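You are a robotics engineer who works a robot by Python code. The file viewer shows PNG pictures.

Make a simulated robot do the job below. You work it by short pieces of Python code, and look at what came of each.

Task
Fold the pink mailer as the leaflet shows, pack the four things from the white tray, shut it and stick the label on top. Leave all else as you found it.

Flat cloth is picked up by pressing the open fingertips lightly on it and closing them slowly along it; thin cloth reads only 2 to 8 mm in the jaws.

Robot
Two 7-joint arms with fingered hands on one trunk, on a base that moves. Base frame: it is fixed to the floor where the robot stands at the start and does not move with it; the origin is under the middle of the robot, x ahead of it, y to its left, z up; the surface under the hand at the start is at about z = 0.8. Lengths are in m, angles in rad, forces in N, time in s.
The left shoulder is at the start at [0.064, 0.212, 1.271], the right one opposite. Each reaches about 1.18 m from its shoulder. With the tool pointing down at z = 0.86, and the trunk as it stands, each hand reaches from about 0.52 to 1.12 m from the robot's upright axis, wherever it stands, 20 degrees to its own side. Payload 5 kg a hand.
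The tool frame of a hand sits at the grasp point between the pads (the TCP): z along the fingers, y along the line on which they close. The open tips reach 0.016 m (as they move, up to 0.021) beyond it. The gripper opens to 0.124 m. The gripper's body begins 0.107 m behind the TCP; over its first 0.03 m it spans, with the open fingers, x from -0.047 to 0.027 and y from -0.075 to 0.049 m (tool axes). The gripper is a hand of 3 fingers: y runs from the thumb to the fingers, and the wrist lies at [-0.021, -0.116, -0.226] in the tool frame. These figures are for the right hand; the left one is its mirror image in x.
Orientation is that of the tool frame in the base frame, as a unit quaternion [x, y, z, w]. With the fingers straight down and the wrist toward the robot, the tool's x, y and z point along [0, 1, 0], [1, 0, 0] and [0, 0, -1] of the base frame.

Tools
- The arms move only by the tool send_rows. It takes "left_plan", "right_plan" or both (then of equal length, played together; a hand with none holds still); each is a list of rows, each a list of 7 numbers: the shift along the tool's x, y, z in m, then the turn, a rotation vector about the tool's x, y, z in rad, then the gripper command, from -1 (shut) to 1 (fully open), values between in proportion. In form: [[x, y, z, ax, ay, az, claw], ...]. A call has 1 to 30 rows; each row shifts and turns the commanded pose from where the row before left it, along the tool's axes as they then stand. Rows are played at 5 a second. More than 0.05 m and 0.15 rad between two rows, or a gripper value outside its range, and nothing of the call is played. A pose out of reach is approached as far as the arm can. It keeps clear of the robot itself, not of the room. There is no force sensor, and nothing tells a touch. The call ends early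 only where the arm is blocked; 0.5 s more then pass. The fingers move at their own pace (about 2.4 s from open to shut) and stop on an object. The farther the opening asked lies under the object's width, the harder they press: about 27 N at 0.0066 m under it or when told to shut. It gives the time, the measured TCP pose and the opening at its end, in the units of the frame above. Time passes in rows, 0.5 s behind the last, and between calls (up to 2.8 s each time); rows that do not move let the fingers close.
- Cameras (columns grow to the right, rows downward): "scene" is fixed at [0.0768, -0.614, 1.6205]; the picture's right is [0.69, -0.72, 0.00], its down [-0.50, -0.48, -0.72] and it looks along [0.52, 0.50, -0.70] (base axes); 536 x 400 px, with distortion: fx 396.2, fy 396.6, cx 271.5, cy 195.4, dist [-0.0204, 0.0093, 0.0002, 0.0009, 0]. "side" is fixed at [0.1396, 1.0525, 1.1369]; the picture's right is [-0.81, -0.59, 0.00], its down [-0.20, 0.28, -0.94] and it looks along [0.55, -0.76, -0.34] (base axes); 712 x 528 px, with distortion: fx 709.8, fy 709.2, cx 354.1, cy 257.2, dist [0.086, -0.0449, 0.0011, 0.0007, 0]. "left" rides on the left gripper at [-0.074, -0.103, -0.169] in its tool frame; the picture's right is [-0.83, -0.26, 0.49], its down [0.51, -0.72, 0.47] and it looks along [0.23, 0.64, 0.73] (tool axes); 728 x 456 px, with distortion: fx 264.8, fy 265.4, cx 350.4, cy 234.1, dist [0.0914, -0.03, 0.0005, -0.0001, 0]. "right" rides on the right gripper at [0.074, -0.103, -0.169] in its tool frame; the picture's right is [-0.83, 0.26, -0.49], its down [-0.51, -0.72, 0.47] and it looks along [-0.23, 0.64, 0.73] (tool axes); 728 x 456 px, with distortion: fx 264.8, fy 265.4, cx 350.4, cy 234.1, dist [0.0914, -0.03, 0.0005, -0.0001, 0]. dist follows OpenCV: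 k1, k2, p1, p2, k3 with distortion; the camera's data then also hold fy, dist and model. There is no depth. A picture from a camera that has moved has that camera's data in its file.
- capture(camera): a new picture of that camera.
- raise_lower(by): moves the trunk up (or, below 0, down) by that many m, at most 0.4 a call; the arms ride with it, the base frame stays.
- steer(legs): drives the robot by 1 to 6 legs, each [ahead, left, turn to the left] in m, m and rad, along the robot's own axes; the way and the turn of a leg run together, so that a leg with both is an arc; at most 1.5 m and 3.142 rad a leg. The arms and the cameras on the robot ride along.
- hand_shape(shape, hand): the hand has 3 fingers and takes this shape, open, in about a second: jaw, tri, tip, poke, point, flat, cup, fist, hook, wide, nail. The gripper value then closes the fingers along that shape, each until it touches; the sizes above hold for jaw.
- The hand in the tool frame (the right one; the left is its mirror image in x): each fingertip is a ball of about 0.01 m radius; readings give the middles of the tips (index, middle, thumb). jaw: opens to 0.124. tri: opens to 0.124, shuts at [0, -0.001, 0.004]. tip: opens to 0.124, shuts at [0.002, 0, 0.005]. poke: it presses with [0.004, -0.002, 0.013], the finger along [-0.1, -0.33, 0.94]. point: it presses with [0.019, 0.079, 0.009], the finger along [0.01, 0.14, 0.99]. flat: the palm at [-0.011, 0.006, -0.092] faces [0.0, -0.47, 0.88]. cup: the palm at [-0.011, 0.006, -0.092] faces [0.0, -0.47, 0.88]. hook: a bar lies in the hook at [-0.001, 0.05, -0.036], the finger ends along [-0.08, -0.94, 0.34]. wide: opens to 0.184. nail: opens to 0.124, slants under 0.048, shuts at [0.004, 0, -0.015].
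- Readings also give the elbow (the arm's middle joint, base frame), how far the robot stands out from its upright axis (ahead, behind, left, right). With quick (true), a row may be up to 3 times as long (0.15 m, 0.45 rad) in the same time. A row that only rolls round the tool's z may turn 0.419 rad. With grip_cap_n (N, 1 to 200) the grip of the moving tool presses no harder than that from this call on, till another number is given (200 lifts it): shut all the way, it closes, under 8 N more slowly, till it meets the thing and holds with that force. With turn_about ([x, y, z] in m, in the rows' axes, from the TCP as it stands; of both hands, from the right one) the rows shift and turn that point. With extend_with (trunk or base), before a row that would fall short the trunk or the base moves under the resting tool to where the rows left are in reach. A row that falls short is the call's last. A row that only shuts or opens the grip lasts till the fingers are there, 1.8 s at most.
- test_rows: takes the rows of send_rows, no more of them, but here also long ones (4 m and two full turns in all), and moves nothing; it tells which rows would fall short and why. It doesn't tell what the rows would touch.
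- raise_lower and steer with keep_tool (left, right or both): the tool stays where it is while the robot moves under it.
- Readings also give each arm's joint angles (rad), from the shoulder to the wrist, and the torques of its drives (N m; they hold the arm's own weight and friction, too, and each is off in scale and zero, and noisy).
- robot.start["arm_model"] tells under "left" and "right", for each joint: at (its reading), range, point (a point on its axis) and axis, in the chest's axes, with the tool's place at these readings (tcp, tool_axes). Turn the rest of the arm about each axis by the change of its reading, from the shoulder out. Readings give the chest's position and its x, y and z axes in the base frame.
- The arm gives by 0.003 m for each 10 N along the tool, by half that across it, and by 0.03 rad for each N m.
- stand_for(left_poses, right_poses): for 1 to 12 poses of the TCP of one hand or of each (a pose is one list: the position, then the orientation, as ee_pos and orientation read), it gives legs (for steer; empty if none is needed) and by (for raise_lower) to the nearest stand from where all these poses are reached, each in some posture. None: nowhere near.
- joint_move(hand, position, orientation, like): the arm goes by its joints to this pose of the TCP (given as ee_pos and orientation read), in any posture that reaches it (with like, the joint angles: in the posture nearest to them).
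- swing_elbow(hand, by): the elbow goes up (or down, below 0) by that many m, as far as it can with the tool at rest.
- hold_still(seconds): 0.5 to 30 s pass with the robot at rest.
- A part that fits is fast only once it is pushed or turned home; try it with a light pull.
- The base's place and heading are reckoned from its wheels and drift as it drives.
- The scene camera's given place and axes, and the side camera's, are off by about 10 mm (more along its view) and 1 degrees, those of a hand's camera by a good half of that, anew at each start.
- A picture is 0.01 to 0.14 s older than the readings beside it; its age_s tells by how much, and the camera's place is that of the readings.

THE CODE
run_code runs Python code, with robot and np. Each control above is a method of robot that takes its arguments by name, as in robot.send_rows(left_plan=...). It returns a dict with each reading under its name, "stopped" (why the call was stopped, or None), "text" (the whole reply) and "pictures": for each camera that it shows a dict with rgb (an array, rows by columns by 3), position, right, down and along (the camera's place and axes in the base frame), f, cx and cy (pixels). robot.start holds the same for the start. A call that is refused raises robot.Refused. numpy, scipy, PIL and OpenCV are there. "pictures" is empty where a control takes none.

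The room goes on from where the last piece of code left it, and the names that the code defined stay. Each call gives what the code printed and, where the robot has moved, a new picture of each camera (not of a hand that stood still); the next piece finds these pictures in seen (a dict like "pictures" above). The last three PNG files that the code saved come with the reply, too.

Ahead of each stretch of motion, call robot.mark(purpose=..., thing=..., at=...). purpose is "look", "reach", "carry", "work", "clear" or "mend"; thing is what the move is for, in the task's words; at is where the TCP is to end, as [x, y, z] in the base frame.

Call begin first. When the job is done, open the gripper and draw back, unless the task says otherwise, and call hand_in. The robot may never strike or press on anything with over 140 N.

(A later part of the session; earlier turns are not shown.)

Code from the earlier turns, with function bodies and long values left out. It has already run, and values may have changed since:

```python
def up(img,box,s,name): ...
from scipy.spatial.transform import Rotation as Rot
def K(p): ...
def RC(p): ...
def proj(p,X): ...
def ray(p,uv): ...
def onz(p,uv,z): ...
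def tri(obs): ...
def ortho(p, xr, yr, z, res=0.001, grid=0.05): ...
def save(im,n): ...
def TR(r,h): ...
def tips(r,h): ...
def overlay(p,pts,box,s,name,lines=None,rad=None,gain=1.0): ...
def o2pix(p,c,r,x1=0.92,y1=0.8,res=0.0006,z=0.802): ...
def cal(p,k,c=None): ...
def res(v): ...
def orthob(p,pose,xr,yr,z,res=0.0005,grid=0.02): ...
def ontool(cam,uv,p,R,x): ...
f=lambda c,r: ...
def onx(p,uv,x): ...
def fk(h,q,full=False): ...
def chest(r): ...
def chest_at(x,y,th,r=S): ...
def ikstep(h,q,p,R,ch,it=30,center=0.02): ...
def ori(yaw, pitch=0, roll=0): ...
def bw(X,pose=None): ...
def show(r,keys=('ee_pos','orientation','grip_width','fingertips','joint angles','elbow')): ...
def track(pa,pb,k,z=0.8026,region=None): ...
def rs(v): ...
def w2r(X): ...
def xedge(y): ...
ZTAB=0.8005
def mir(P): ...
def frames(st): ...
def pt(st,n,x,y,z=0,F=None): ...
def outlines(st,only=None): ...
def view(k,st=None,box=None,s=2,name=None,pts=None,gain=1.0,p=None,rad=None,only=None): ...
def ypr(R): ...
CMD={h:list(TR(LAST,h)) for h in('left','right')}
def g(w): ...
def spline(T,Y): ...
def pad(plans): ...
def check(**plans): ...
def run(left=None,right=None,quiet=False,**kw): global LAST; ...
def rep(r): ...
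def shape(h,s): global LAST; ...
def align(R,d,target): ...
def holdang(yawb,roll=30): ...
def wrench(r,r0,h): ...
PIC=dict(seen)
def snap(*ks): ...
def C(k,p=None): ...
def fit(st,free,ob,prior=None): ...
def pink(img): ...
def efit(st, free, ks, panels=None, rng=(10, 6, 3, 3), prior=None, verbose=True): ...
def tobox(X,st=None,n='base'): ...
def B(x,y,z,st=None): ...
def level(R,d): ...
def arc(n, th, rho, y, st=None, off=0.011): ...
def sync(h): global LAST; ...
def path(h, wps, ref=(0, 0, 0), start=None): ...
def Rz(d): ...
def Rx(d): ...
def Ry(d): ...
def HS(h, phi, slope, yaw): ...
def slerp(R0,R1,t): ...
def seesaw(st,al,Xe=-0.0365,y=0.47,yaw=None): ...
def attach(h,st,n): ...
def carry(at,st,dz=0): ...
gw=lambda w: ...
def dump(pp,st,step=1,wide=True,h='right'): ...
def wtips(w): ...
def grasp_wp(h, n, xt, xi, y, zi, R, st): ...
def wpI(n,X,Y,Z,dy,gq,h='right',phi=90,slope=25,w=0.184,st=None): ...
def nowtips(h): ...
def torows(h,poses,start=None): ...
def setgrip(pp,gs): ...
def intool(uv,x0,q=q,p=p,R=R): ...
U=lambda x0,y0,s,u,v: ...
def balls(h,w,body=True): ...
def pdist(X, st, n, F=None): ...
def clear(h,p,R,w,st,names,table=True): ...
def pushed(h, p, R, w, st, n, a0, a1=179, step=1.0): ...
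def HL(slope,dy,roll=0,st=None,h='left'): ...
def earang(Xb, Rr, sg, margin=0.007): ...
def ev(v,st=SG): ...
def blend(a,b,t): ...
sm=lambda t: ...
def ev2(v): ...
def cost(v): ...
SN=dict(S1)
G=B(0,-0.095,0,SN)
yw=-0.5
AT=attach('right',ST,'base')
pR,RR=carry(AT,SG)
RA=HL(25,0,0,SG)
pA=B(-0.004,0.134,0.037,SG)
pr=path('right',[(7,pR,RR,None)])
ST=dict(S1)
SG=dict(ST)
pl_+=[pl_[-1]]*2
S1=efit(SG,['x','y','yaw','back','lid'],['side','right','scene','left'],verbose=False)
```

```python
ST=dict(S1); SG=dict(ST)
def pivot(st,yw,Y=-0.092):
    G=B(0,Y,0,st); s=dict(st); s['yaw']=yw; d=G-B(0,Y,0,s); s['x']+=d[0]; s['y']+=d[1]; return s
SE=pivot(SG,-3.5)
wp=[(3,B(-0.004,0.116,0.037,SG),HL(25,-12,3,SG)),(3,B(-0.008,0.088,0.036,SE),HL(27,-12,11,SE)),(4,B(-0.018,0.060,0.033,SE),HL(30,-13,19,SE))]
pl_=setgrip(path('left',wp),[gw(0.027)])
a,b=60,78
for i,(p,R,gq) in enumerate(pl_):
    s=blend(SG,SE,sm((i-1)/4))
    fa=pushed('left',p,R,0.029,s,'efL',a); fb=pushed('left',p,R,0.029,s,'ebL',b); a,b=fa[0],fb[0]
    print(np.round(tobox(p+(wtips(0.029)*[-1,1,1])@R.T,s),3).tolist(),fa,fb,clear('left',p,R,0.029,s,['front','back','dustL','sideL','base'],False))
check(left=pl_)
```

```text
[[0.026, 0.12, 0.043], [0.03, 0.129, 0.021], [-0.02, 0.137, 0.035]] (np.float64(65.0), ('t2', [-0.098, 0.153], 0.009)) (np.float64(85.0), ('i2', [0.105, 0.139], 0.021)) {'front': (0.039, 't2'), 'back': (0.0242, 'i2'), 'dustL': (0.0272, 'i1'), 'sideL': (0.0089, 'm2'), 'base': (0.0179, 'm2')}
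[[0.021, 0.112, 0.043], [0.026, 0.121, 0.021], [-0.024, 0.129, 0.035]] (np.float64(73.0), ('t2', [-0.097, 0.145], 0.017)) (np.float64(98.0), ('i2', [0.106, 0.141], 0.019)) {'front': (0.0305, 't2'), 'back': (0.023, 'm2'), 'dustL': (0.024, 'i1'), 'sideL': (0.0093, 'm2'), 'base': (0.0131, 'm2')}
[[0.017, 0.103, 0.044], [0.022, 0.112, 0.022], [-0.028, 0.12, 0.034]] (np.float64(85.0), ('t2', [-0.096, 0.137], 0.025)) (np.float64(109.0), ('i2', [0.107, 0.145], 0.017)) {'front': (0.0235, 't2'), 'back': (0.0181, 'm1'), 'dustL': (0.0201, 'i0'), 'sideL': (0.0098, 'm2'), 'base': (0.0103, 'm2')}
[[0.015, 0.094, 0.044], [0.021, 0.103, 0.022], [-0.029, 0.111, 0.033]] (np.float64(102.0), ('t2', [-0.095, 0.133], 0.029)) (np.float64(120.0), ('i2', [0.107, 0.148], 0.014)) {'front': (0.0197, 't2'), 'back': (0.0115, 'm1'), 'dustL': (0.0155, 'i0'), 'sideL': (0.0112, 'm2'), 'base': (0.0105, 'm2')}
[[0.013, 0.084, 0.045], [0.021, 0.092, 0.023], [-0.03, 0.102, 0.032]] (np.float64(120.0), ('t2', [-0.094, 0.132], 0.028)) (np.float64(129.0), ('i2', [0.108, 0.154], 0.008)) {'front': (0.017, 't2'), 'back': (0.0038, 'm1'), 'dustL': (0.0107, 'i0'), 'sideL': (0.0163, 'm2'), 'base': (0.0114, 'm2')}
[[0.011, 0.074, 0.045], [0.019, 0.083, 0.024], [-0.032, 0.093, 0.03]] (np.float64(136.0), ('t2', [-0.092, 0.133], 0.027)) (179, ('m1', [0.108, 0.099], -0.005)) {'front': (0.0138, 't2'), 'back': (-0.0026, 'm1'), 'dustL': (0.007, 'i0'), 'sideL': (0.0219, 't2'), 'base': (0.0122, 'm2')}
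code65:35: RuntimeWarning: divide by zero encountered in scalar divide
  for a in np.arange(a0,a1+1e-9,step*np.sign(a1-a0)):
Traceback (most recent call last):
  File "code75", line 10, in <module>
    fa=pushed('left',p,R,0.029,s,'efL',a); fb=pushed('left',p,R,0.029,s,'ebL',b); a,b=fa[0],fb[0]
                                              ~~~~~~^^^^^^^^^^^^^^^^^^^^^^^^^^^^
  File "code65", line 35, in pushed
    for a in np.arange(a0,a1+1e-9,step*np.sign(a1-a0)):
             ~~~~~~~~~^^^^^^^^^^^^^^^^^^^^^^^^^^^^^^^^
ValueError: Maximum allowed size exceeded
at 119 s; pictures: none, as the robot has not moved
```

```python
WE=0.022
wp=[(3,B(-0.006,0.116,0.037,SG),HL(25,-12,4,SG)),(3,B(-0.014,0.089,0.036,SE),HL(27,-11,13,SE)),(4,B(-0.018,0.057,0.033,SE),HL(29,-12,18,SE))]
pl_=setgrip(path('left',wp),[gw(WE)])
a,b=60,78
for i,(p,R,gq) in enumerate(pl_):
    s=blend(SG,SE,sm((i-1)/4))
    fa=pushed('left',p,R,WE,s,'efL',min(a,178)); fb=pushed('left',p,R,WE,s,'ebL',min(b,178)); a,b=fa[0],fb[0]
    print(i,np.round(tobox(p+(wtips(WE)*[-1,1,1])@R.T,s),3).tolist(),fa,fb,clear('left',p,R,WE,s,['front','back','dustL','sideL','base'],False))
check(left=pl_)
```

```text
0 [[0.022, 0.121, 0.043], [0.026, 0.13, 0.021], [-0.017, 0.136, 0.035]] (np.float64(68.0), ('t2', [-0.098, 0.155], 0.007)) (np.float64(84.0), ('i2', [0.106, 0.143], 0.019)) {'front': (0.0409, 't2'), 'back': (0.0276, 'i2'), 'dustL': (0.0285, 'i1'), 'sideL': (0.0089, 'm2'), 'base': (0.0185, 'm2')}
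1 [[0.016, 0.113, 0.043], [0.021, 0.121, 0.021], [-0.022, 0.128, 0.035]] (np.float64(75.0), ('t2', [-0.097, 0.146], 0.016)) (np.float64(96.0), ('i2', [0.106, 0.146], 0.016)) {'front': (0.0321, 't2'), 'back': (0.0253, 'm1'), 'dustL': (0.0253, 'i0'), 'sideL': (0.0094, 'm2'), 'base': (0.0135, 'm2')}
2 [[0.012, 0.104, 0.044], [0.017, 0.113, 0.022], [-0.026, 0.119, 0.034]] (np.float64(87.0), ('t2', [-0.096, 0.138], 0.024)) (np.float64(106.0), ('i2', [0.107, 0.15], 0.012)) {'front': (0.0245, 't2'), 'back': (0.0212, 'm1'), 'dustL': (0.0225, 'i0'), 'sideL': (0.01, 'm2'), 'base': (0.0106, 'm2')}
3 [[0.008, 0.095, 0.044], [0.015, 0.104, 0.023], [-0.029, 0.111, 0.033]] (np.float64(103.0), ('t2', [-0.095, 0.133], 0.028)) (np.float64(114.0), ('i2', [0.108, 0.155], 0.007)) {'front': (0.0193, 't2'), 'back': (0.0158, 'm1'), 'dustL': (0.0194, 'i0'), 'sideL': (0.0112, 'm2'), 'base': (0.0108, 'm2')}
4 [[0.004, 0.086, 0.045], [0.012, 0.094, 0.023], [-0.032, 0.102, 0.031]] (np.float64(123.0), ('t2', [-0.093, 0.13], 0.025)) (np.float64(122.0), ('i2', [0.108, 0.162], 0.0)) {'front': (0.0144, 't2'), 'back': (0.0096, 'm1'), 'dustL': (0.0159, 'i0'), 'sideL': (0.0156, 'm2'), 'base': (0.0117, 'm2')}
5 [[0.001, 0.076, 0.045], [0.01, 0.085, 0.024], [-0.034, 0.093, 0.03]] (np.float64(140.0), ('t2', [-0.092, 0.131], 0.026)) (np.float64(126.0), ('i2', [0.111, 0.165], -0.003)) {'front': (0.0103, 't2'), 'back': (0.004, 'm0'), 'dustL': (0.0132, 'i0'), 'sideL': (0.0217, 't2'), 'base': (0.0123, 'm2')}
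6 [[-0.001, 0.067, 0.045], [0.009, 0.075, 0.024], [-0.036, 0.084, 0.029]] (np.float64(153.0), ('t2', [-0.09, 0.135], 0.026)) (np.float64(150.0), ('m0', [0.113, 0.113], 0.008)) {'front': (0.0071, 't1'), 'back': (0.0025, 'm0'), 'dustL': (0.0117, 'i0'), 'sideL': (0.0232, 't2'), 'base': (0.0123, 'm2')}
7 [[-0.003, 0.057, 0.044], [0.008, 0.065, 0.024], [-0.037, 0.075, 0.027]] (np.float64(161.0), ('t2', [-0.089, 0.142], 0.02)) (np.float64(165.0), ('m0', [0.113, 0.12], 0.016)) {'front': (0.0055, 't1'), 'back': (0.0036, 'm0'), 'dustL': (0.0107, 'm0'), 'sideL': (0.0248, 't1'), 'base': (0.0119, 'm2')}
8 [[-0.004, 0.048, 0.044], [0.007, 0.056, 0.023], [-0.037, 0.067, 0.026]] (np.float64(165.0), ('t2', [-0.088, 0.148], 0.014)) (np.float64(169.0), ('m0', [0.114, 0.129], 0.017)) {'front': (0.0042, 't1'), 'back': (0.0041, 'm0'), 'dustL': (0.0081, 'm0'), 'sideL': (0.0264, 't1'), 'base': (0.0115, 'm2')}
9 [[-0.005, 0.043, 0.043], [0.007, 0.051, 0.023], [-0.038, 0.063, 0.026]] (np.float64(167.0), ('t2', [-0.087, 0.152], 0.01)) (np.float64(171.0), ('m0', [0.114, 0.134], 0.016)) {'front': (0.0037, 't1'), 'back': (0.0044, 'm0'), 'dustL': (0.0069, 'm0'), 'sideL': (0.0274, 't1'), 'base': (0.0112, 'm2')}
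left rows 10 max step 0.011 turn 0.058 ik err 0.0000 margin 0.82 elbow [-0.02  0.76  0.84] q [ 0.56  0.44 -0.13  1.69  1.67 -1.11 -0.22]
every row is in reach
left fingertips at the last pose, as now bent (base frame): [[0.478, 0.434, 0.846], [0.471, 0.452, 0.821], [0.431, 0.462, 0.825]]
at 119 s; pictures: scene, side
```

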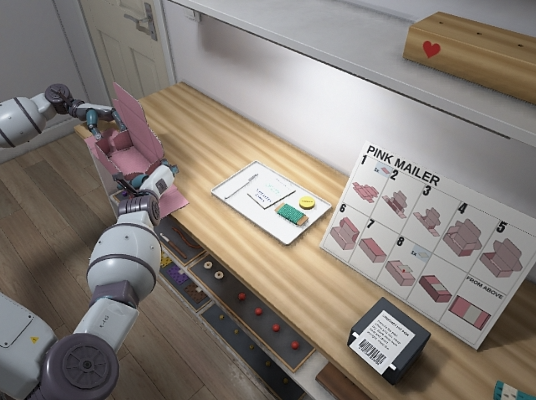

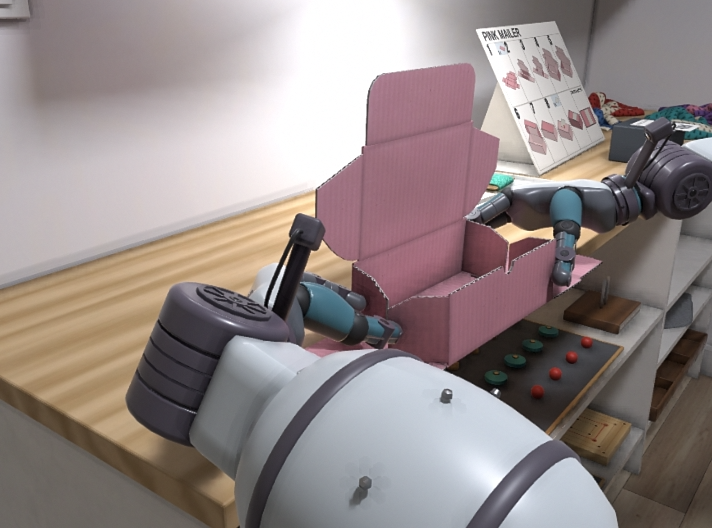

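```python
robot.mark(purpose='work',thing='pink mailer: left ears',at=[float(v) for v in pl_[-1][0]])
r=run(left=pl_[:5])
snap()
S1=efit(SE,['x','y','yaw','back','lid'],['side','right','scene','left'],verbose=False); print(S1)
print(np.round(tobox(nowtips('right'),S1),3),np.round(tobox(nowtips('left'),S1),3))
S1.update(efL=123,ebL=122)
view('right',S1,box=(60,150,460,456),s=3,name='v_r.png'); view('left',S1,box=(200,130,600,456),s=3,name='v_l.png');
```

```text
t 120.5 chest [-0.1343, 0.3468, 1.2799]
left wide pos [0.4629 0.4964 0.8363] ypr [-37.   19.9 -61.6] dev mm [-1.3  2.5 -0.7] deg [ 0.17 -0.24  0.34] w 0.0255
   tips [[-0.0089, 0.0241, 0.0045], [0.016, 0.0191, 0.0039], [0.0009, -0.0162, 0.0022]] world [[0.4818, 0.4813, 0.846], [0.4844, 0.4929, 0.8236], [0.4476, 0.5001, 0.8319]]
   q [0.55, 0.48, -0.086, 1.674, 1.676, -1.119, -0.086] tau [23.4, 19.69, 8.79, 14.83, 1.89, 0.41, -0.02] elbow [-0.0283, 0.7762, 0.8541]
right wide pos [0.4662 0.3007 0.8361] ypr [-2.8  0.2 64.9] dev mm [-0.5  0.9  0.3] deg [-0.07 -0.08  0.01] w 0.1235
   tips [[0.0091, 0.0732, 0.0032], [-0.016, 0.0663, 0.0042], [-0.0019, -0.0763, 0.0002]] world [[0.5396, 0.3036, 0.8431], [0.5323, 0.2942, 0.8199], [0.39, 0.3041, 0.8342]]
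   q [0.852, 0.894, -0.956, 1.932, 0.703, -0.227, 1.452] tau [23.79, 10.77, 10.4, 11.5, 0.04, 2.54, -0.43] elbow [0.034, -0.2217, 0.9859]
{'x': 0.46886643242233683, 'y': 0.3969378670738113, 'yaw': -4.437548339708607, 'front': 92.5, 'back': 91.61643076282188, 'ebR': 82.04763695296424, 'lid': -0.38704039734741497, 'efR': 86.35272930124506, 'efL': 60, 'ebL': 78, 'tilt': 0, 'z': 0, 'roll': 0}
[[ 0.079 -0.089  0.042]
 [ 0.073 -0.099  0.019]
 [-0.072 -0.098  0.033]] [[ 0.003  0.087  0.044]
 [ 0.007  0.097  0.023]
 [-0.02   0.099  0.035]]
at 121 s; pictures: scene, left, side, v_r.png, v_l.png
```

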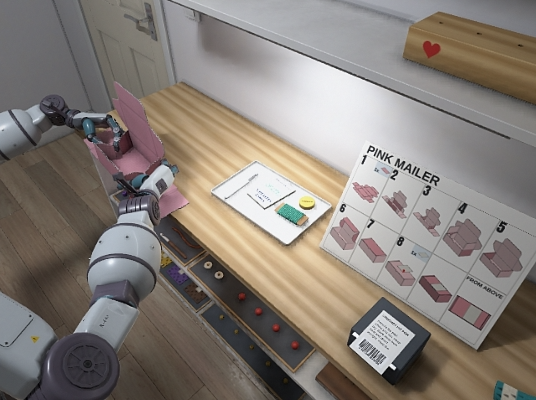

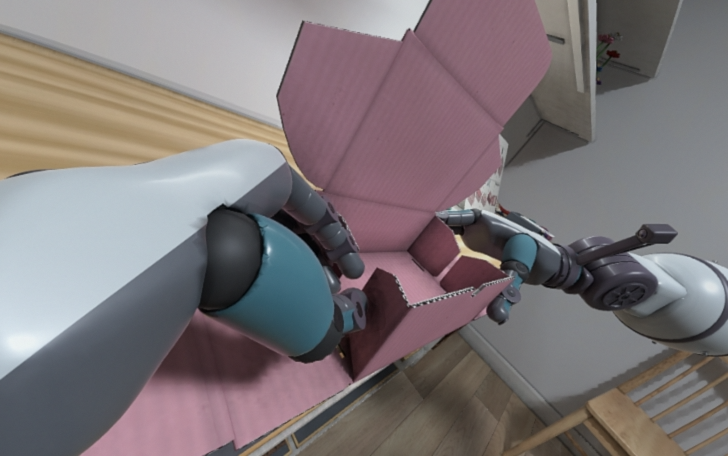

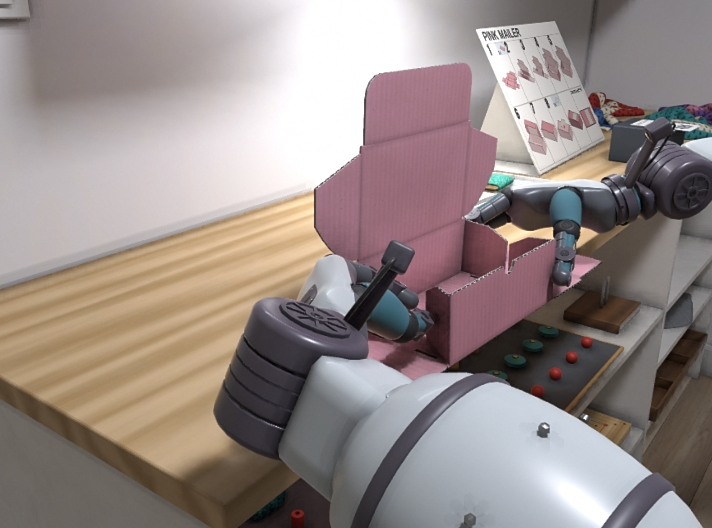

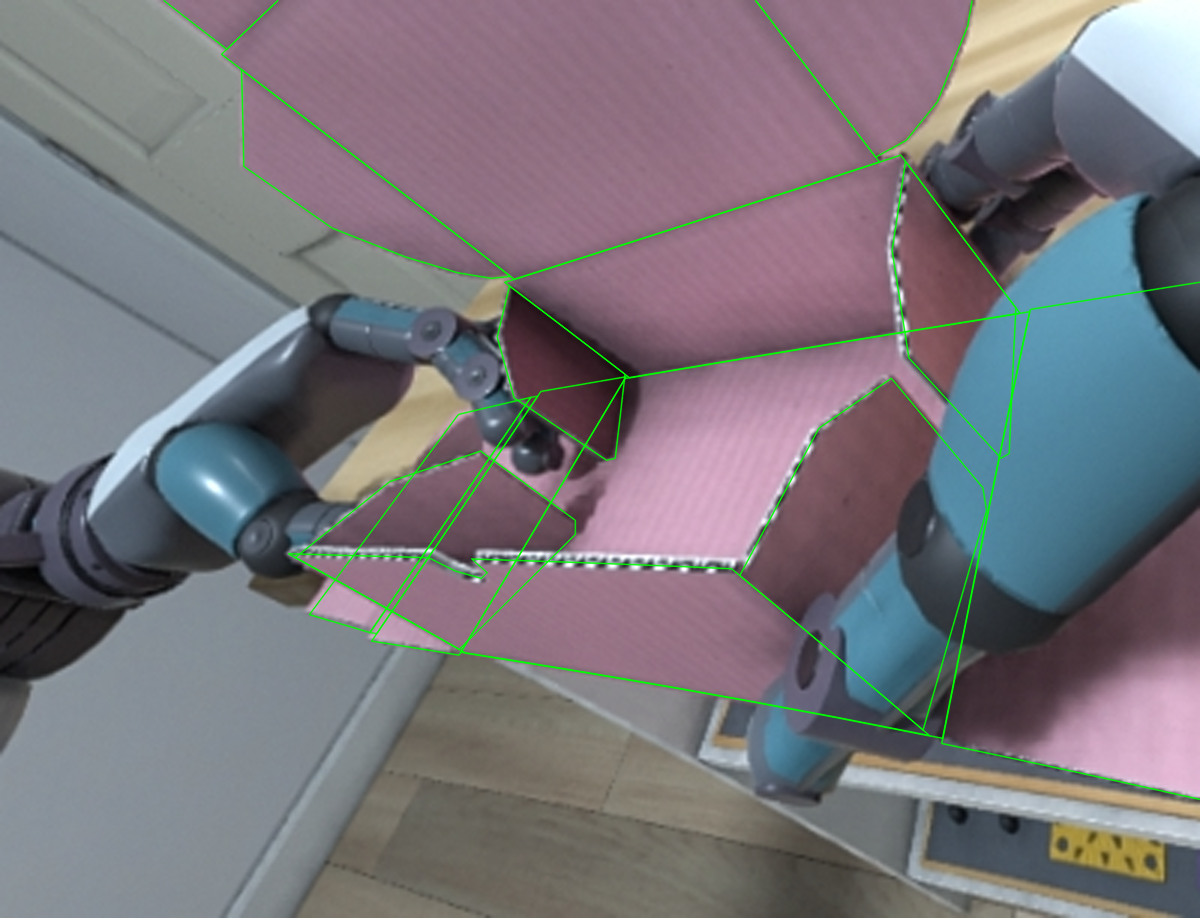

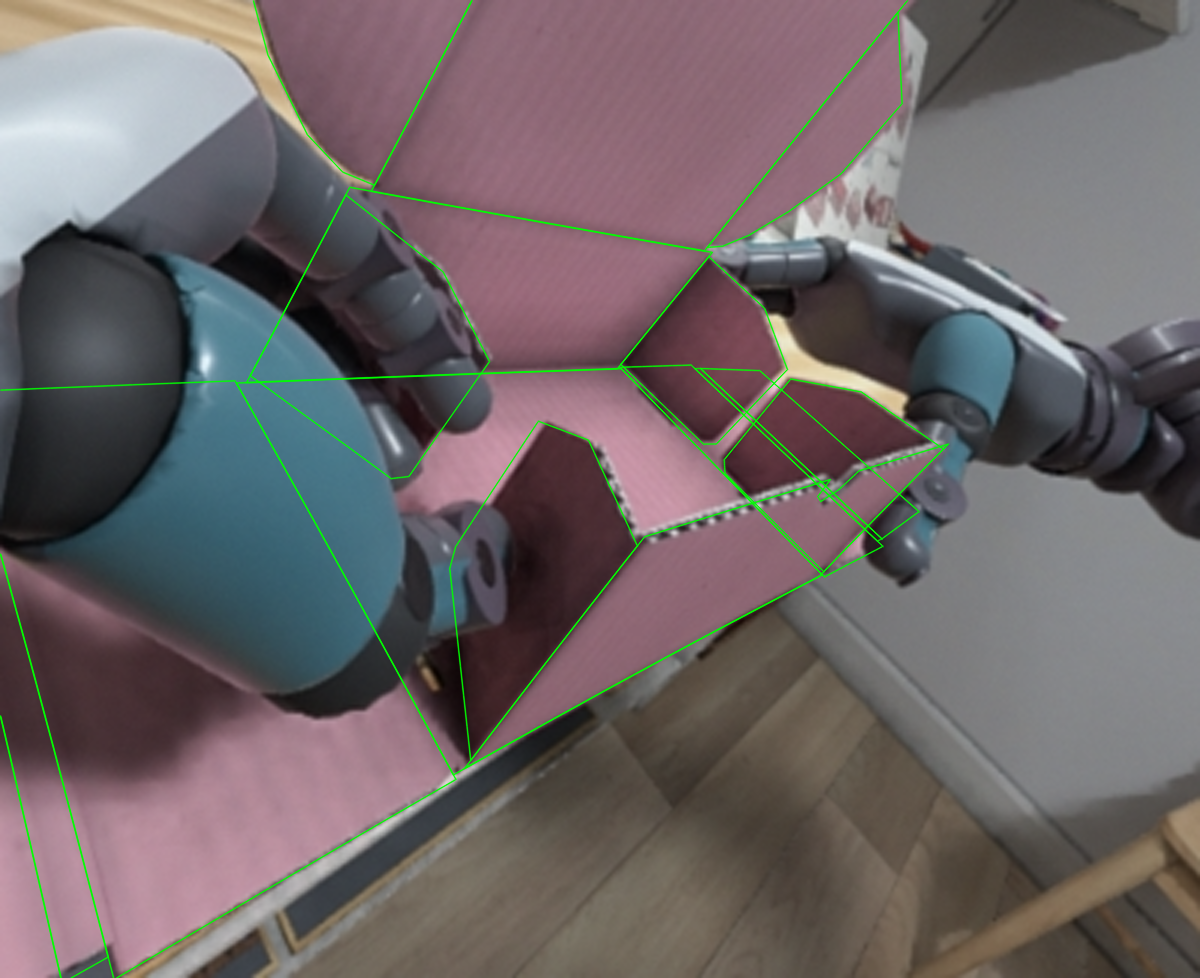

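```python
r=run(left=pl_[5:])
snap()
S1=efit(SE,['x','y','yaw','back','lid'],['side','right','scene','left'],verbose=False); print(S1)
print(np.round(tobox(nowtips('right'),S1),3),np.round(tobox(nowtips('left'),S1),3))
S1.update(efL=165,ebL=165)
view('right',S1,box=(60,150,460,456),s=3,name='v_r.png'); view('left',S1,box=(200,130,600,456),s=3,name='v_l.png');
```

```text
t 122.6 chest [-0.1339, 0.3468, 1.2799]
left wide pos [0.4548 0.4555 0.8338] ypr [-49.4  28.9 -56.3] dev mm [0.2 2.1 0.3] deg [ 0.1   0.09 -0.23] w 0.0234
   tips [[-0.0069, 0.0248, 0.0048], [0.016, 0.0175, 0.0042], [-0.0003, -0.0176, 0.0026]] world [[0.4725, 0.439, 0.8439], [0.4759, 0.4507, 0.8231], [0.4387, 0.4603, 0.8281]]
   q [0.56, 0.435, -0.122, 1.686, 1.67, -1.122, -0.22] tau [23.81, 18.15, 7.54, 14.95, 1.74, 0.47, -0.03] elbow [-0.0204, 0.757, 0.8441]
right wide pos [0.4664 0.3011 0.8359] ypr [-2.8  0.2 64.9] dev mm [-0.3  1.3  0.1] deg [-0.07 -0.08  0.01] w 0.1235
   tips [[0.009, 0.0748, 0.0036], [-0.016, 0.0663, 0.0042], [-0.0019, -0.0763, 0.0002]] world [[0.5415, 0.3042, 0.8426], [0.5325, 0.2946, 0.8197], [0.3902, 0.3045, 0.834]]
   q [0.848, 0.892, -0.953, 1.934, 0.7, -0.229, 1.452] tau [23.98, 11.69, 10.91, 10.07, 0.02, 2.6, -0.53] elbow [0.0327, -0.2198, 0.9864]
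{'x': 0.46793271701719097, 'y': 0.3968246650370334, 'yaw': -4.513972595128747, 'front': 92.5, 'back': 88.92671815640142, 'ebR': 82.04763695296424, 'lid': 0.9402989332197733, 'efR': 86.35272930124506, 'efL': 60, 'ebL': 78, 'tilt': 0, 'z': 0, 'roll': 0}
[[ 0.08  -0.089  0.042]
 [ 0.074 -0.098  0.019]
 [-0.07  -0.099  0.034]] [[ 0.002  0.04   0.043]
 [ 0.005  0.053  0.022]
 [-0.035  0.06   0.026]]
at 123 s; pictures: scene, left, side, v_r.png, v_l.png
```

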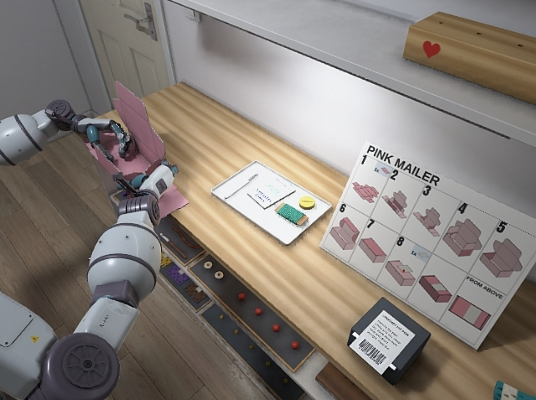

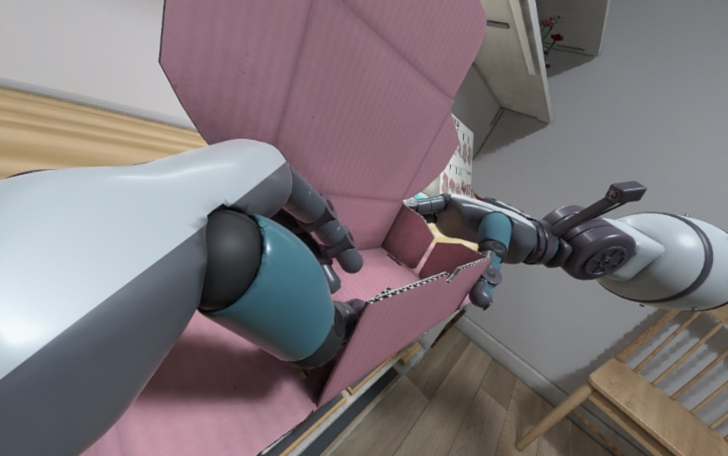

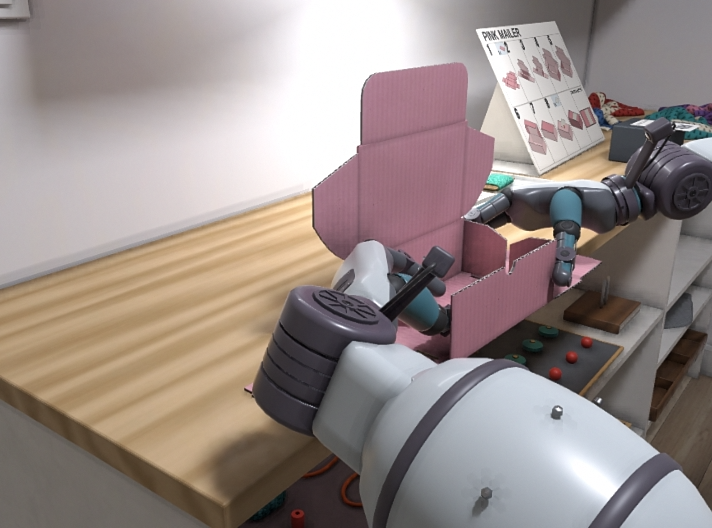

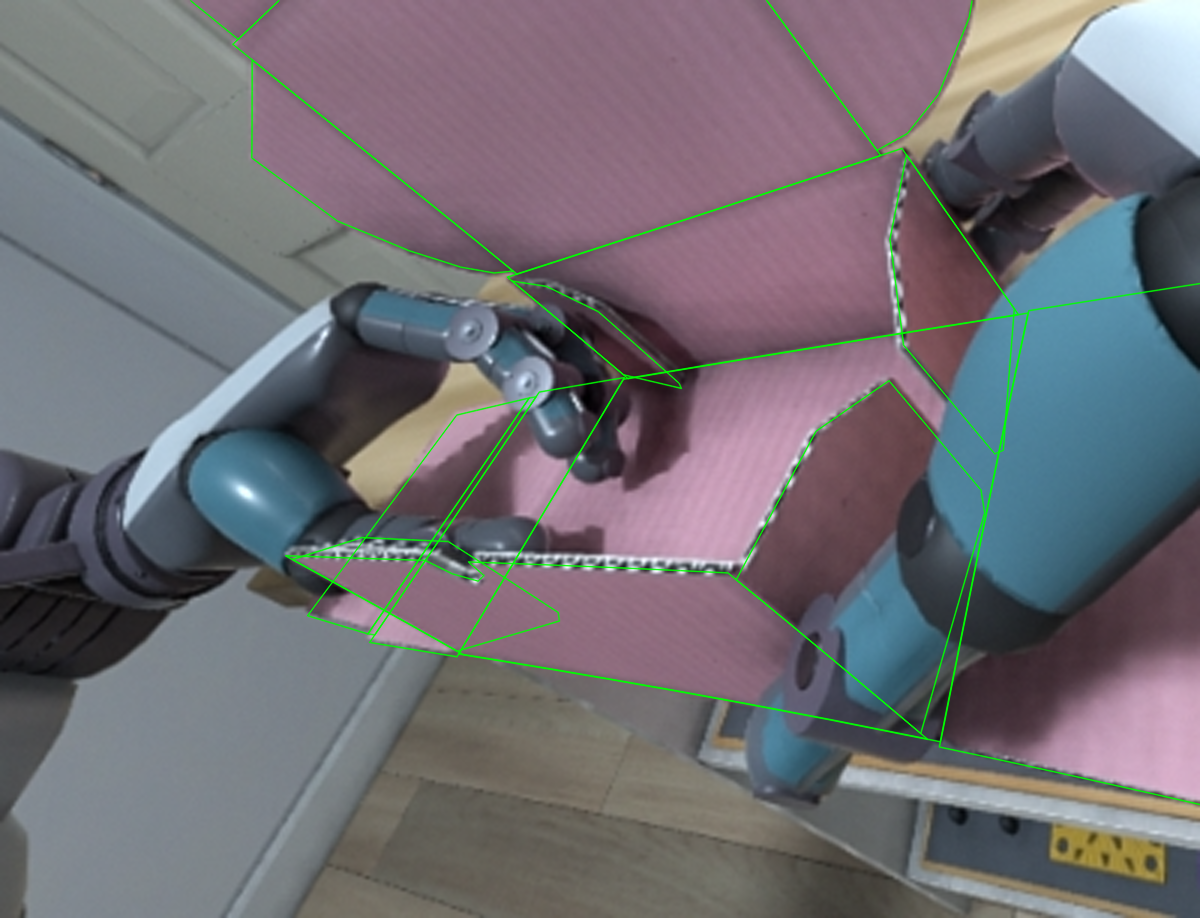

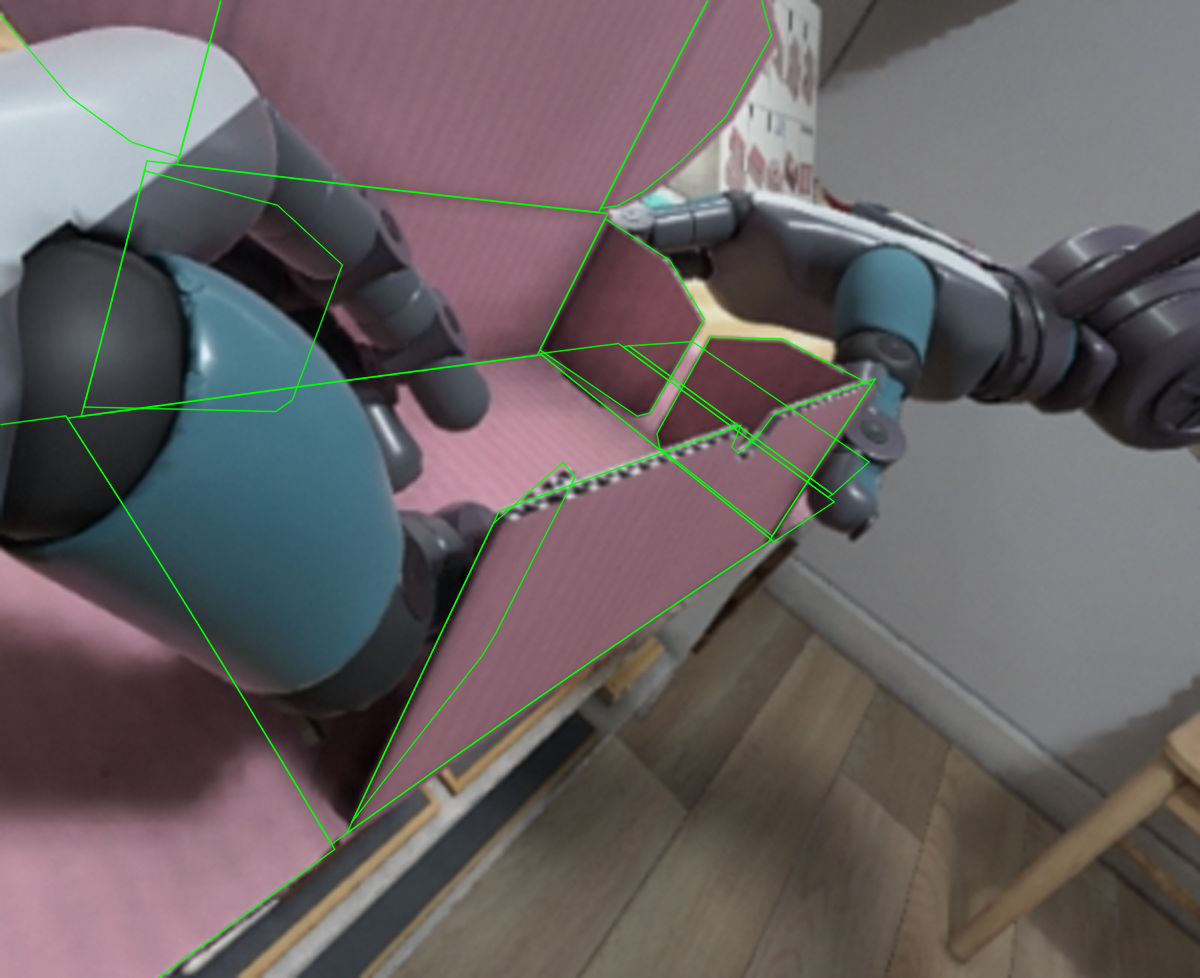

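```python
ST=dict(S1); ST.update(back=91.5,lid=0,efL=88,ebL=89); SC=dict(ST); SE=pivot(ST,-1.8)
WS=0.03
def IDX(h,w): return np.array([0.0085*(1 if h=='right' else -1),w/2+0.0095,0.005])
def THB(h,w): return np.array([0,-w/2-0.0105,0.0035])
def RS(h,sig,gam,st):
    # closing axis in the cross-section (0: fingers above the thumb, 90: thumb outside), fingers turned toward the lid by gam
    sg=1 if h=='left' else -1; s,c=np.sin(np.radians(sig)),np.cos(np.radians(sig))
    y=np.array([0,-sg*s,c]); z=np.cos(np.radians(gam))*np.array([0,-sg*c,-s])+np.sin(np.radians(gam))*np.array([1.,0,0])
    return Rz(st['yaw'])@np.array([np.cross(y,z),y,z]).T
def RU(h,dy,slope,roll,st):
    sg=1 if h=='left' else -1
    R=HS(h,90,slope,st['yaw']+sg*dy); return Rot.from_rotvec(R[:,2]*np.radians(sg*roll)).as_matrix()@R
def Fth(th,rho,X,st,sg=1,off=0.011):
    t=np.radians(th); return B(X,sg*(0.108+rho*np.cos(t)+off*np.sin(t)),0.001+rho*np.sin(t)-off*np.cos(t),st)
ref=IDX('left',WS)
Ru=RU('left',42,-12,15,SE); print(np.round(Rz(-SE['yaw'])@Ru,2))
p0,R0_=CMD['left']; f0=tobox(p0+R0_@ref,SC); print(np.round(f0,3))
wp=[(2,B(f0[0]-0.010,f0[1]+0.014,f0[2],SC),HL(28,-10,16,SC),gw(WE)),
    (3,B(0.004,0.098,0.045,SE),HL(26,-8,10,SE),gw(WE)),
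    (2,B(-0.002,0.150,0.046,SE),RU('left',2,21,10,SE),gw(WE)),
    (4,B(-0.088,0.222,0.026,SE),RU('left',26,4,12,SE),gw(WS)),
    (3,B(-0.080,0.243,-0.020,SE),RU('left',39,-9,14,SE),gw(WS)),
    (3,B(-0.042,0.243,-0.019,SE),Ru,gw(WS))]
pl_=path('left',wp,ref); pl_=setgrip(pl_,[gw(WE)]*8+[gw(WS)])
for i,(p,R,gq) in enumerate(pl_):
    s=blend(SC,SE,sm((i+1)/3)); c=clear('left',p,R,(gq+1)/2*0.184,s,['front','back','dustL','lid','sideL','innerL']); k=sorted(c,key=lambda k:c[k][0])[:3]
    print(i,np.round(tobox(p+R@ref,s),3),[(a,c[a]) for a in k])
check(left=pl_)
print('edge in box frame',np.round(tobox([xedge(0.64),0.64,ZTAB],SE),3))
```

```text
[[ 0.33  0.68  0.65]
 [ 0.02  0.69 -0.73]
 [-0.94  0.25  0.21]]
[0.    0.04  0.044]
0 [-0.003  0.045  0.043] [('front', (-0.0003, 't1')), ('back', (0.0094, 'm0')), ('table', (0.0124, 'm2'))]
1 [-0.005  0.054  0.043] [('front', (-0.0002, 't1')), ('back', (0.0103, 'm0')), ('table', (0.0119, 'm2'))]
2 [-0.001  0.065  0.043] [('front', (0.0032, 't1')), ('back', (0.0074, 'm0')), ('table', (0.0119, 'm2'))]
3 [0.002 0.08  0.044] [('front', (0.0077, 't2')), ('back', (0.012, 'm0')), ('table', (0.0123, 'm2'))]
4 [0.004 0.098 0.044] [('sideL', (0.011, 'm2')), ('front', (0.012, 't2')), ('table', (0.0128, 'm2'))]
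5 [0.002 0.123 0.045] [('sideL', (0.0113, 'm2')), ('table', (0.013, 'm2')), ('front', (0.0235, 't2'))]
6 [-0.002  0.15   0.045] [('sideL', (0.0112, 'm2')), ('table', (0.0129, 'm2')), ('innerL', (0.0222, 'm2'))]
7 [-0.018  0.172  0.044] [('sideL', (0.009, 'm2')), ('innerL', (0.0106, 'm2')), ('table', (0.0107, 'm2'))]
8 [-0.047  0.192  0.039] [('innerL', (0.0048, 'm2')), ('sideL', (0.0127, 'm2')), ('table', (0.0161, 'm2'))]
9 [-0.075  0.209  0.033] [('innerL', (0.0047, 'm2')), ('sideL', (0.0248, 'm2')), ('table', (0.032, 'm0'))]
10 [-0.088  0.222  0.025] [('innerL', (0.0122, 'm1')), ('sideL', (0.0387, 'm2')), ('table', (0.0443, 'm0'))]
11 [-0.087  0.232  0.01 ] [('innerL', (0.0149, 'm1')), ('table', (0.0464, 'm0')), ('sideL', (0.0465, 'i2'))]
12 [-0.084  0.24  -0.011] [('innerL', (0.018, 'i2')), ('table', (0.045, 'm1')), ('sideL', (0.0525, 'i2'))]
13 [-0.08   0.243 -0.021] [('innerL', (0.0197, 'i2')), ('table', (0.0413, 'm2')), ('sideL', (0.0567, 'i2'))]
14 [-0.069  0.243 -0.021] [('innerL', (0.0123, 'i2')), ('table', (0.0299, 'm2')), ('sideL', (0.0536, 't2'))]
15 [-0.052  0.243 -0.02 ] [('innerL', (0.0085, 'i2')), ('table', (0.0135, 'm2')), ('sideL', (0.044, 't2'))]
16 [-0.042  0.243 -0.02 ] [('table', (0.0036, 'm2')), ('innerL', (0.0082, 'i2')), ('sideL', (0.04, 't2'))]
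left rows 17 max step 0.034 turn 0.135 ik err 0.0000 margin 0.26 elbow [-0.17  0.51  0.8 ] q [ 0.24 -0.15  0.52  1.59  2.16 -0.91 -0.66]
every row is in reach
left fingertips at the last pose, as now bent (base frame): [[0.431, 0.643, 0.781], [0.433, 0.64, 0.757], [0.401, 0.616, 0.762]]
edge in box frame [-0.022  0.242 -0.001]
at 123 s; pictures: scene, side
```

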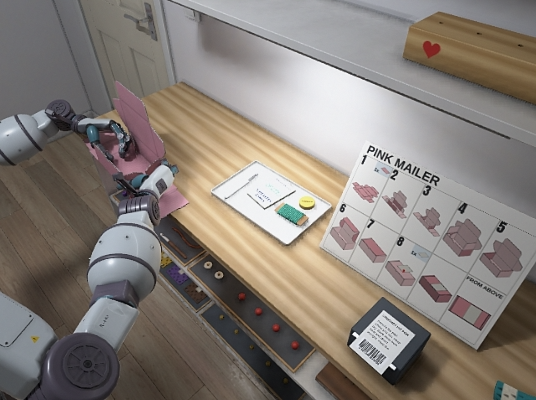

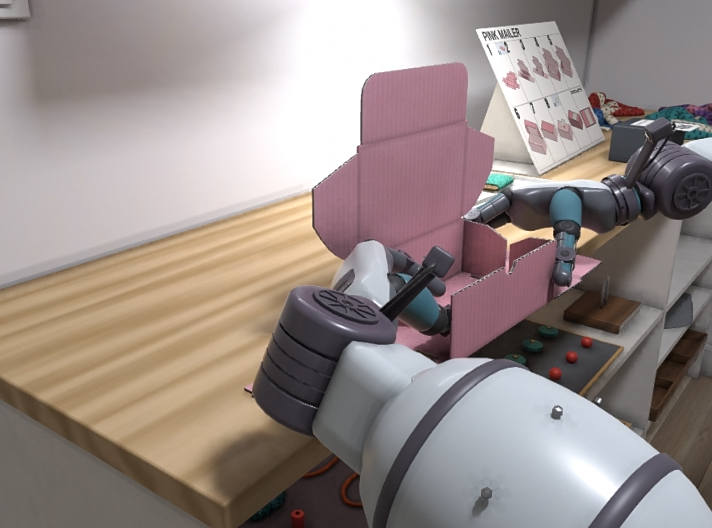

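```python
SE=pivot(ST,-0.7); Ru=RU('left',42,-12,15,SE)
wp=[(3,B(0.006,0.058,0.044,SE),HL(28,-11,16,SE)),
    (3,B(0.006,0.100,0.046,SE),HL(26,-8,10,SE)),
    (2,B(0.0,0.152,0.050,SE),RU('left',2,21,10,SE)),
    (4,B(-0.090,0.222,0.034,SE),RU('left',26,4,12,SE)),
    (3,B(-0.082,0.243,-0.018,SE),RU('left',39,-9,14,SE)),
    (3,B(-0.043,0.243,-0.018,SE),Ru)]
pl_=path('left',wp,ref); pl_=setgrip(pl_,[gw(WE)]*9+[gw(WS)])
# right: turn 2 degrees about the middle of its hold
G=B(0,-0.094,0.035,ST); pR,RR=CMD['right']; pr=[]
for i in range(len(pl_)):
    Q=Rz(2.0*sm((i+1)/4)); pr.append((G+Q@(pR-G),Q@RR,gw(0.124) if i<8 else gw(0.120)))
for i,(p,R,gq) in enumerate(pl_):
    s=blend(SC,SE,sm((i+1)/3)); c=clear('left',p,R,(gq+1)/2*0.184,s,['front','back','dustL','lid','sideL','innerL']); k=sorted(c,key=lambda k:c[k][0])[:2]
    print(i,np.round(tobox(p+R@ref,s),3),[(a,c[a]) for a in k])
robot.mark(purpose='reach',thing='pink mailer: left side panel',at=[float(v) for v in pl_[-1][0]])
r=run(left=pl_,right=pr)
snap()
S1=dict(SE); S1.update(efL=88,ebL=88)
S1=efit(S1,['x','y','yaw','back','lid'],['side','right','scene','left'],verbose=False); print(S1)
print(np.round(tobox(nowtips('right'),S1),3),np.round(tobox(nowtips('left'),S1),3))
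view('right',S1,box=(60,150,460,456),s=3,name='v_r.png'); view('left',S1,box=(200,60,680,456),s=3,name='v_l.png');
```

```text
0 [0.001 0.044 0.043] [('front', (0.0043, 't1')), ('back', (0.0047, 'm0'))]
1 [0.004 0.05  0.043] [('back', (0.0016, 'm0')), ('front', (0.008, 't1'))]
2 [0.006 0.058 0.043] [('back', (0.0004, 'm0')), ('front', (0.0096, 't1'))]
3 [0.006 0.069 0.044] [('back', (0.0019, 'm0')), ('front', (0.0094, 't1'))]
4 [0.006 0.083 0.044] [('front', (0.0114, 't2')), ('back', (0.0123, 'm0'))]
5 [0.006 0.1   0.045] [('sideL', (0.012, 'm2')), ('table', (0.0138, 'm2'))]
6 [0.004 0.125 0.048] [('sideL', (0.0139, 'm2')), ('table', (0.0157, 'm2'))]
7 [-0.     0.152  0.049] [('sideL', (0.0152, 'm2')), ('table', (0.0169, 'm2'))]
8 [-0.017  0.173  0.048] [('sideL', (0.0134, 'm2')), ('innerL', (0.0143, 'm2'))]
9 [-0.047  0.193  0.045] [('innerL', (0.0103, 'm2')), ('sideL', (0.0171, 'm2'))]
10 [-0.077  0.21   0.04 ] [('innerL', (0.0107, 'm2')), ('sideL', (0.0277, 'm2'))]
11 [-0.09   0.222  0.033] [('innerL', (0.0171, 'm1')), ('sideL', (0.0405, 'm2'))]
12 [-0.089  0.232  0.017] [('innerL', (0.0147, 'm1')), ('sideL', (0.047, 'm2'))]
13 [-0.086  0.24  -0.007] [('innerL', (0.0188, 'i2')), ('sideL', (0.0527, 'i2'))]
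14 [-0.082  0.243 -0.019] [('innerL', (0.0201, 'i2')), ('table', (0.0495, 'm2'))]
15 [-0.071  0.243 -0.019] [('innerL', (0.0119, 'i2')), ('table', (0.0378, 'm2'))]
16 [-0.054  0.243 -0.019] [('innerL', (0.0072, 'i2')), ('table', (0.0207, 'm2'))]
17 [-0.043  0.243 -0.019] [('innerL', (0.0072, 'i2')), ('table', (0.01, 'm2'))]
t 126.7 chest [-0.1335, 0.3469, 1.2788]
left wide pos [0.4048 0.6288 0.7671] ypr [-86.4 129.4 -70.9] dev mm [ 0.4  1.  -0.1] deg [0.01 0.02 0.05] w 0.0275
   tips [[-0.0069, 0.0248, 0.0048], [0.0155, 0.0251, 0.0052], [0.001, -0.0257, 0.0035]] world [[0.4228, 0.642, 0.7809], [0.4305, 0.6423, 0.7599], [0.3897, 0.6088, 0.7604]]
   q [0.155, -0.012, 0.349, 1.613, 2.433, -0.763, -0.829] tau [7.67, 10.64, 1.99, 16.09, 0.96, -1.0, -0.14] elbow [-0.2098, 0.5648, 0.7978]
right wide pos [0.4662 0.3003 0.835 ] ypr [-0.6  0.6 65.2] dev mm [-0.6  0.3 -0.8] deg [ 0.15 -0.27 -0.19] w 0.1189
   tips [[0.0089, 0.0725, 0.0042], [-0.0164, 0.0646, 0.0053], [0.0001, -0.0779, -0.0004]] world [[0.5388, 0.3063, 0.8417], [0.5308, 0.2968, 0.8182], [0.3883, 0.3017, 0.8349]]
   q [0.916, 0.915, -1.031, 1.918, 0.757, -0.185, 1.424] tau [23.72, 13.16, 10.08, 10.92, 0.1, 2.13, -0.64] elbow [0.0475, -0.2261, 1.0004]
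{'x': 0.4647582344240247, 'y': 0.4013094680073383, 'yaw': -2.6124880682980023, 'front': 92.5, 'back': 92.10540226960315, 'ebR': 82.04763695296424, 'lid': 0.02088449453825527, 'efR': 86.35272930124506, 'efL': 88, 'ebL': 88, 'tilt': 0, 'z': 0, 'roll': 0}
[[ 0.079 -0.092  0.041]
 [ 0.072 -0.101  0.018]
 [-0.071 -0.103  0.034]] [[-0.053  0.239 -0.019]
 [-0.045  0.239 -0.042]
 [-0.085  0.203 -0.04 ]]
at 127 s; pictures: scene, right, left, side, v_r.png, v_l.png
```

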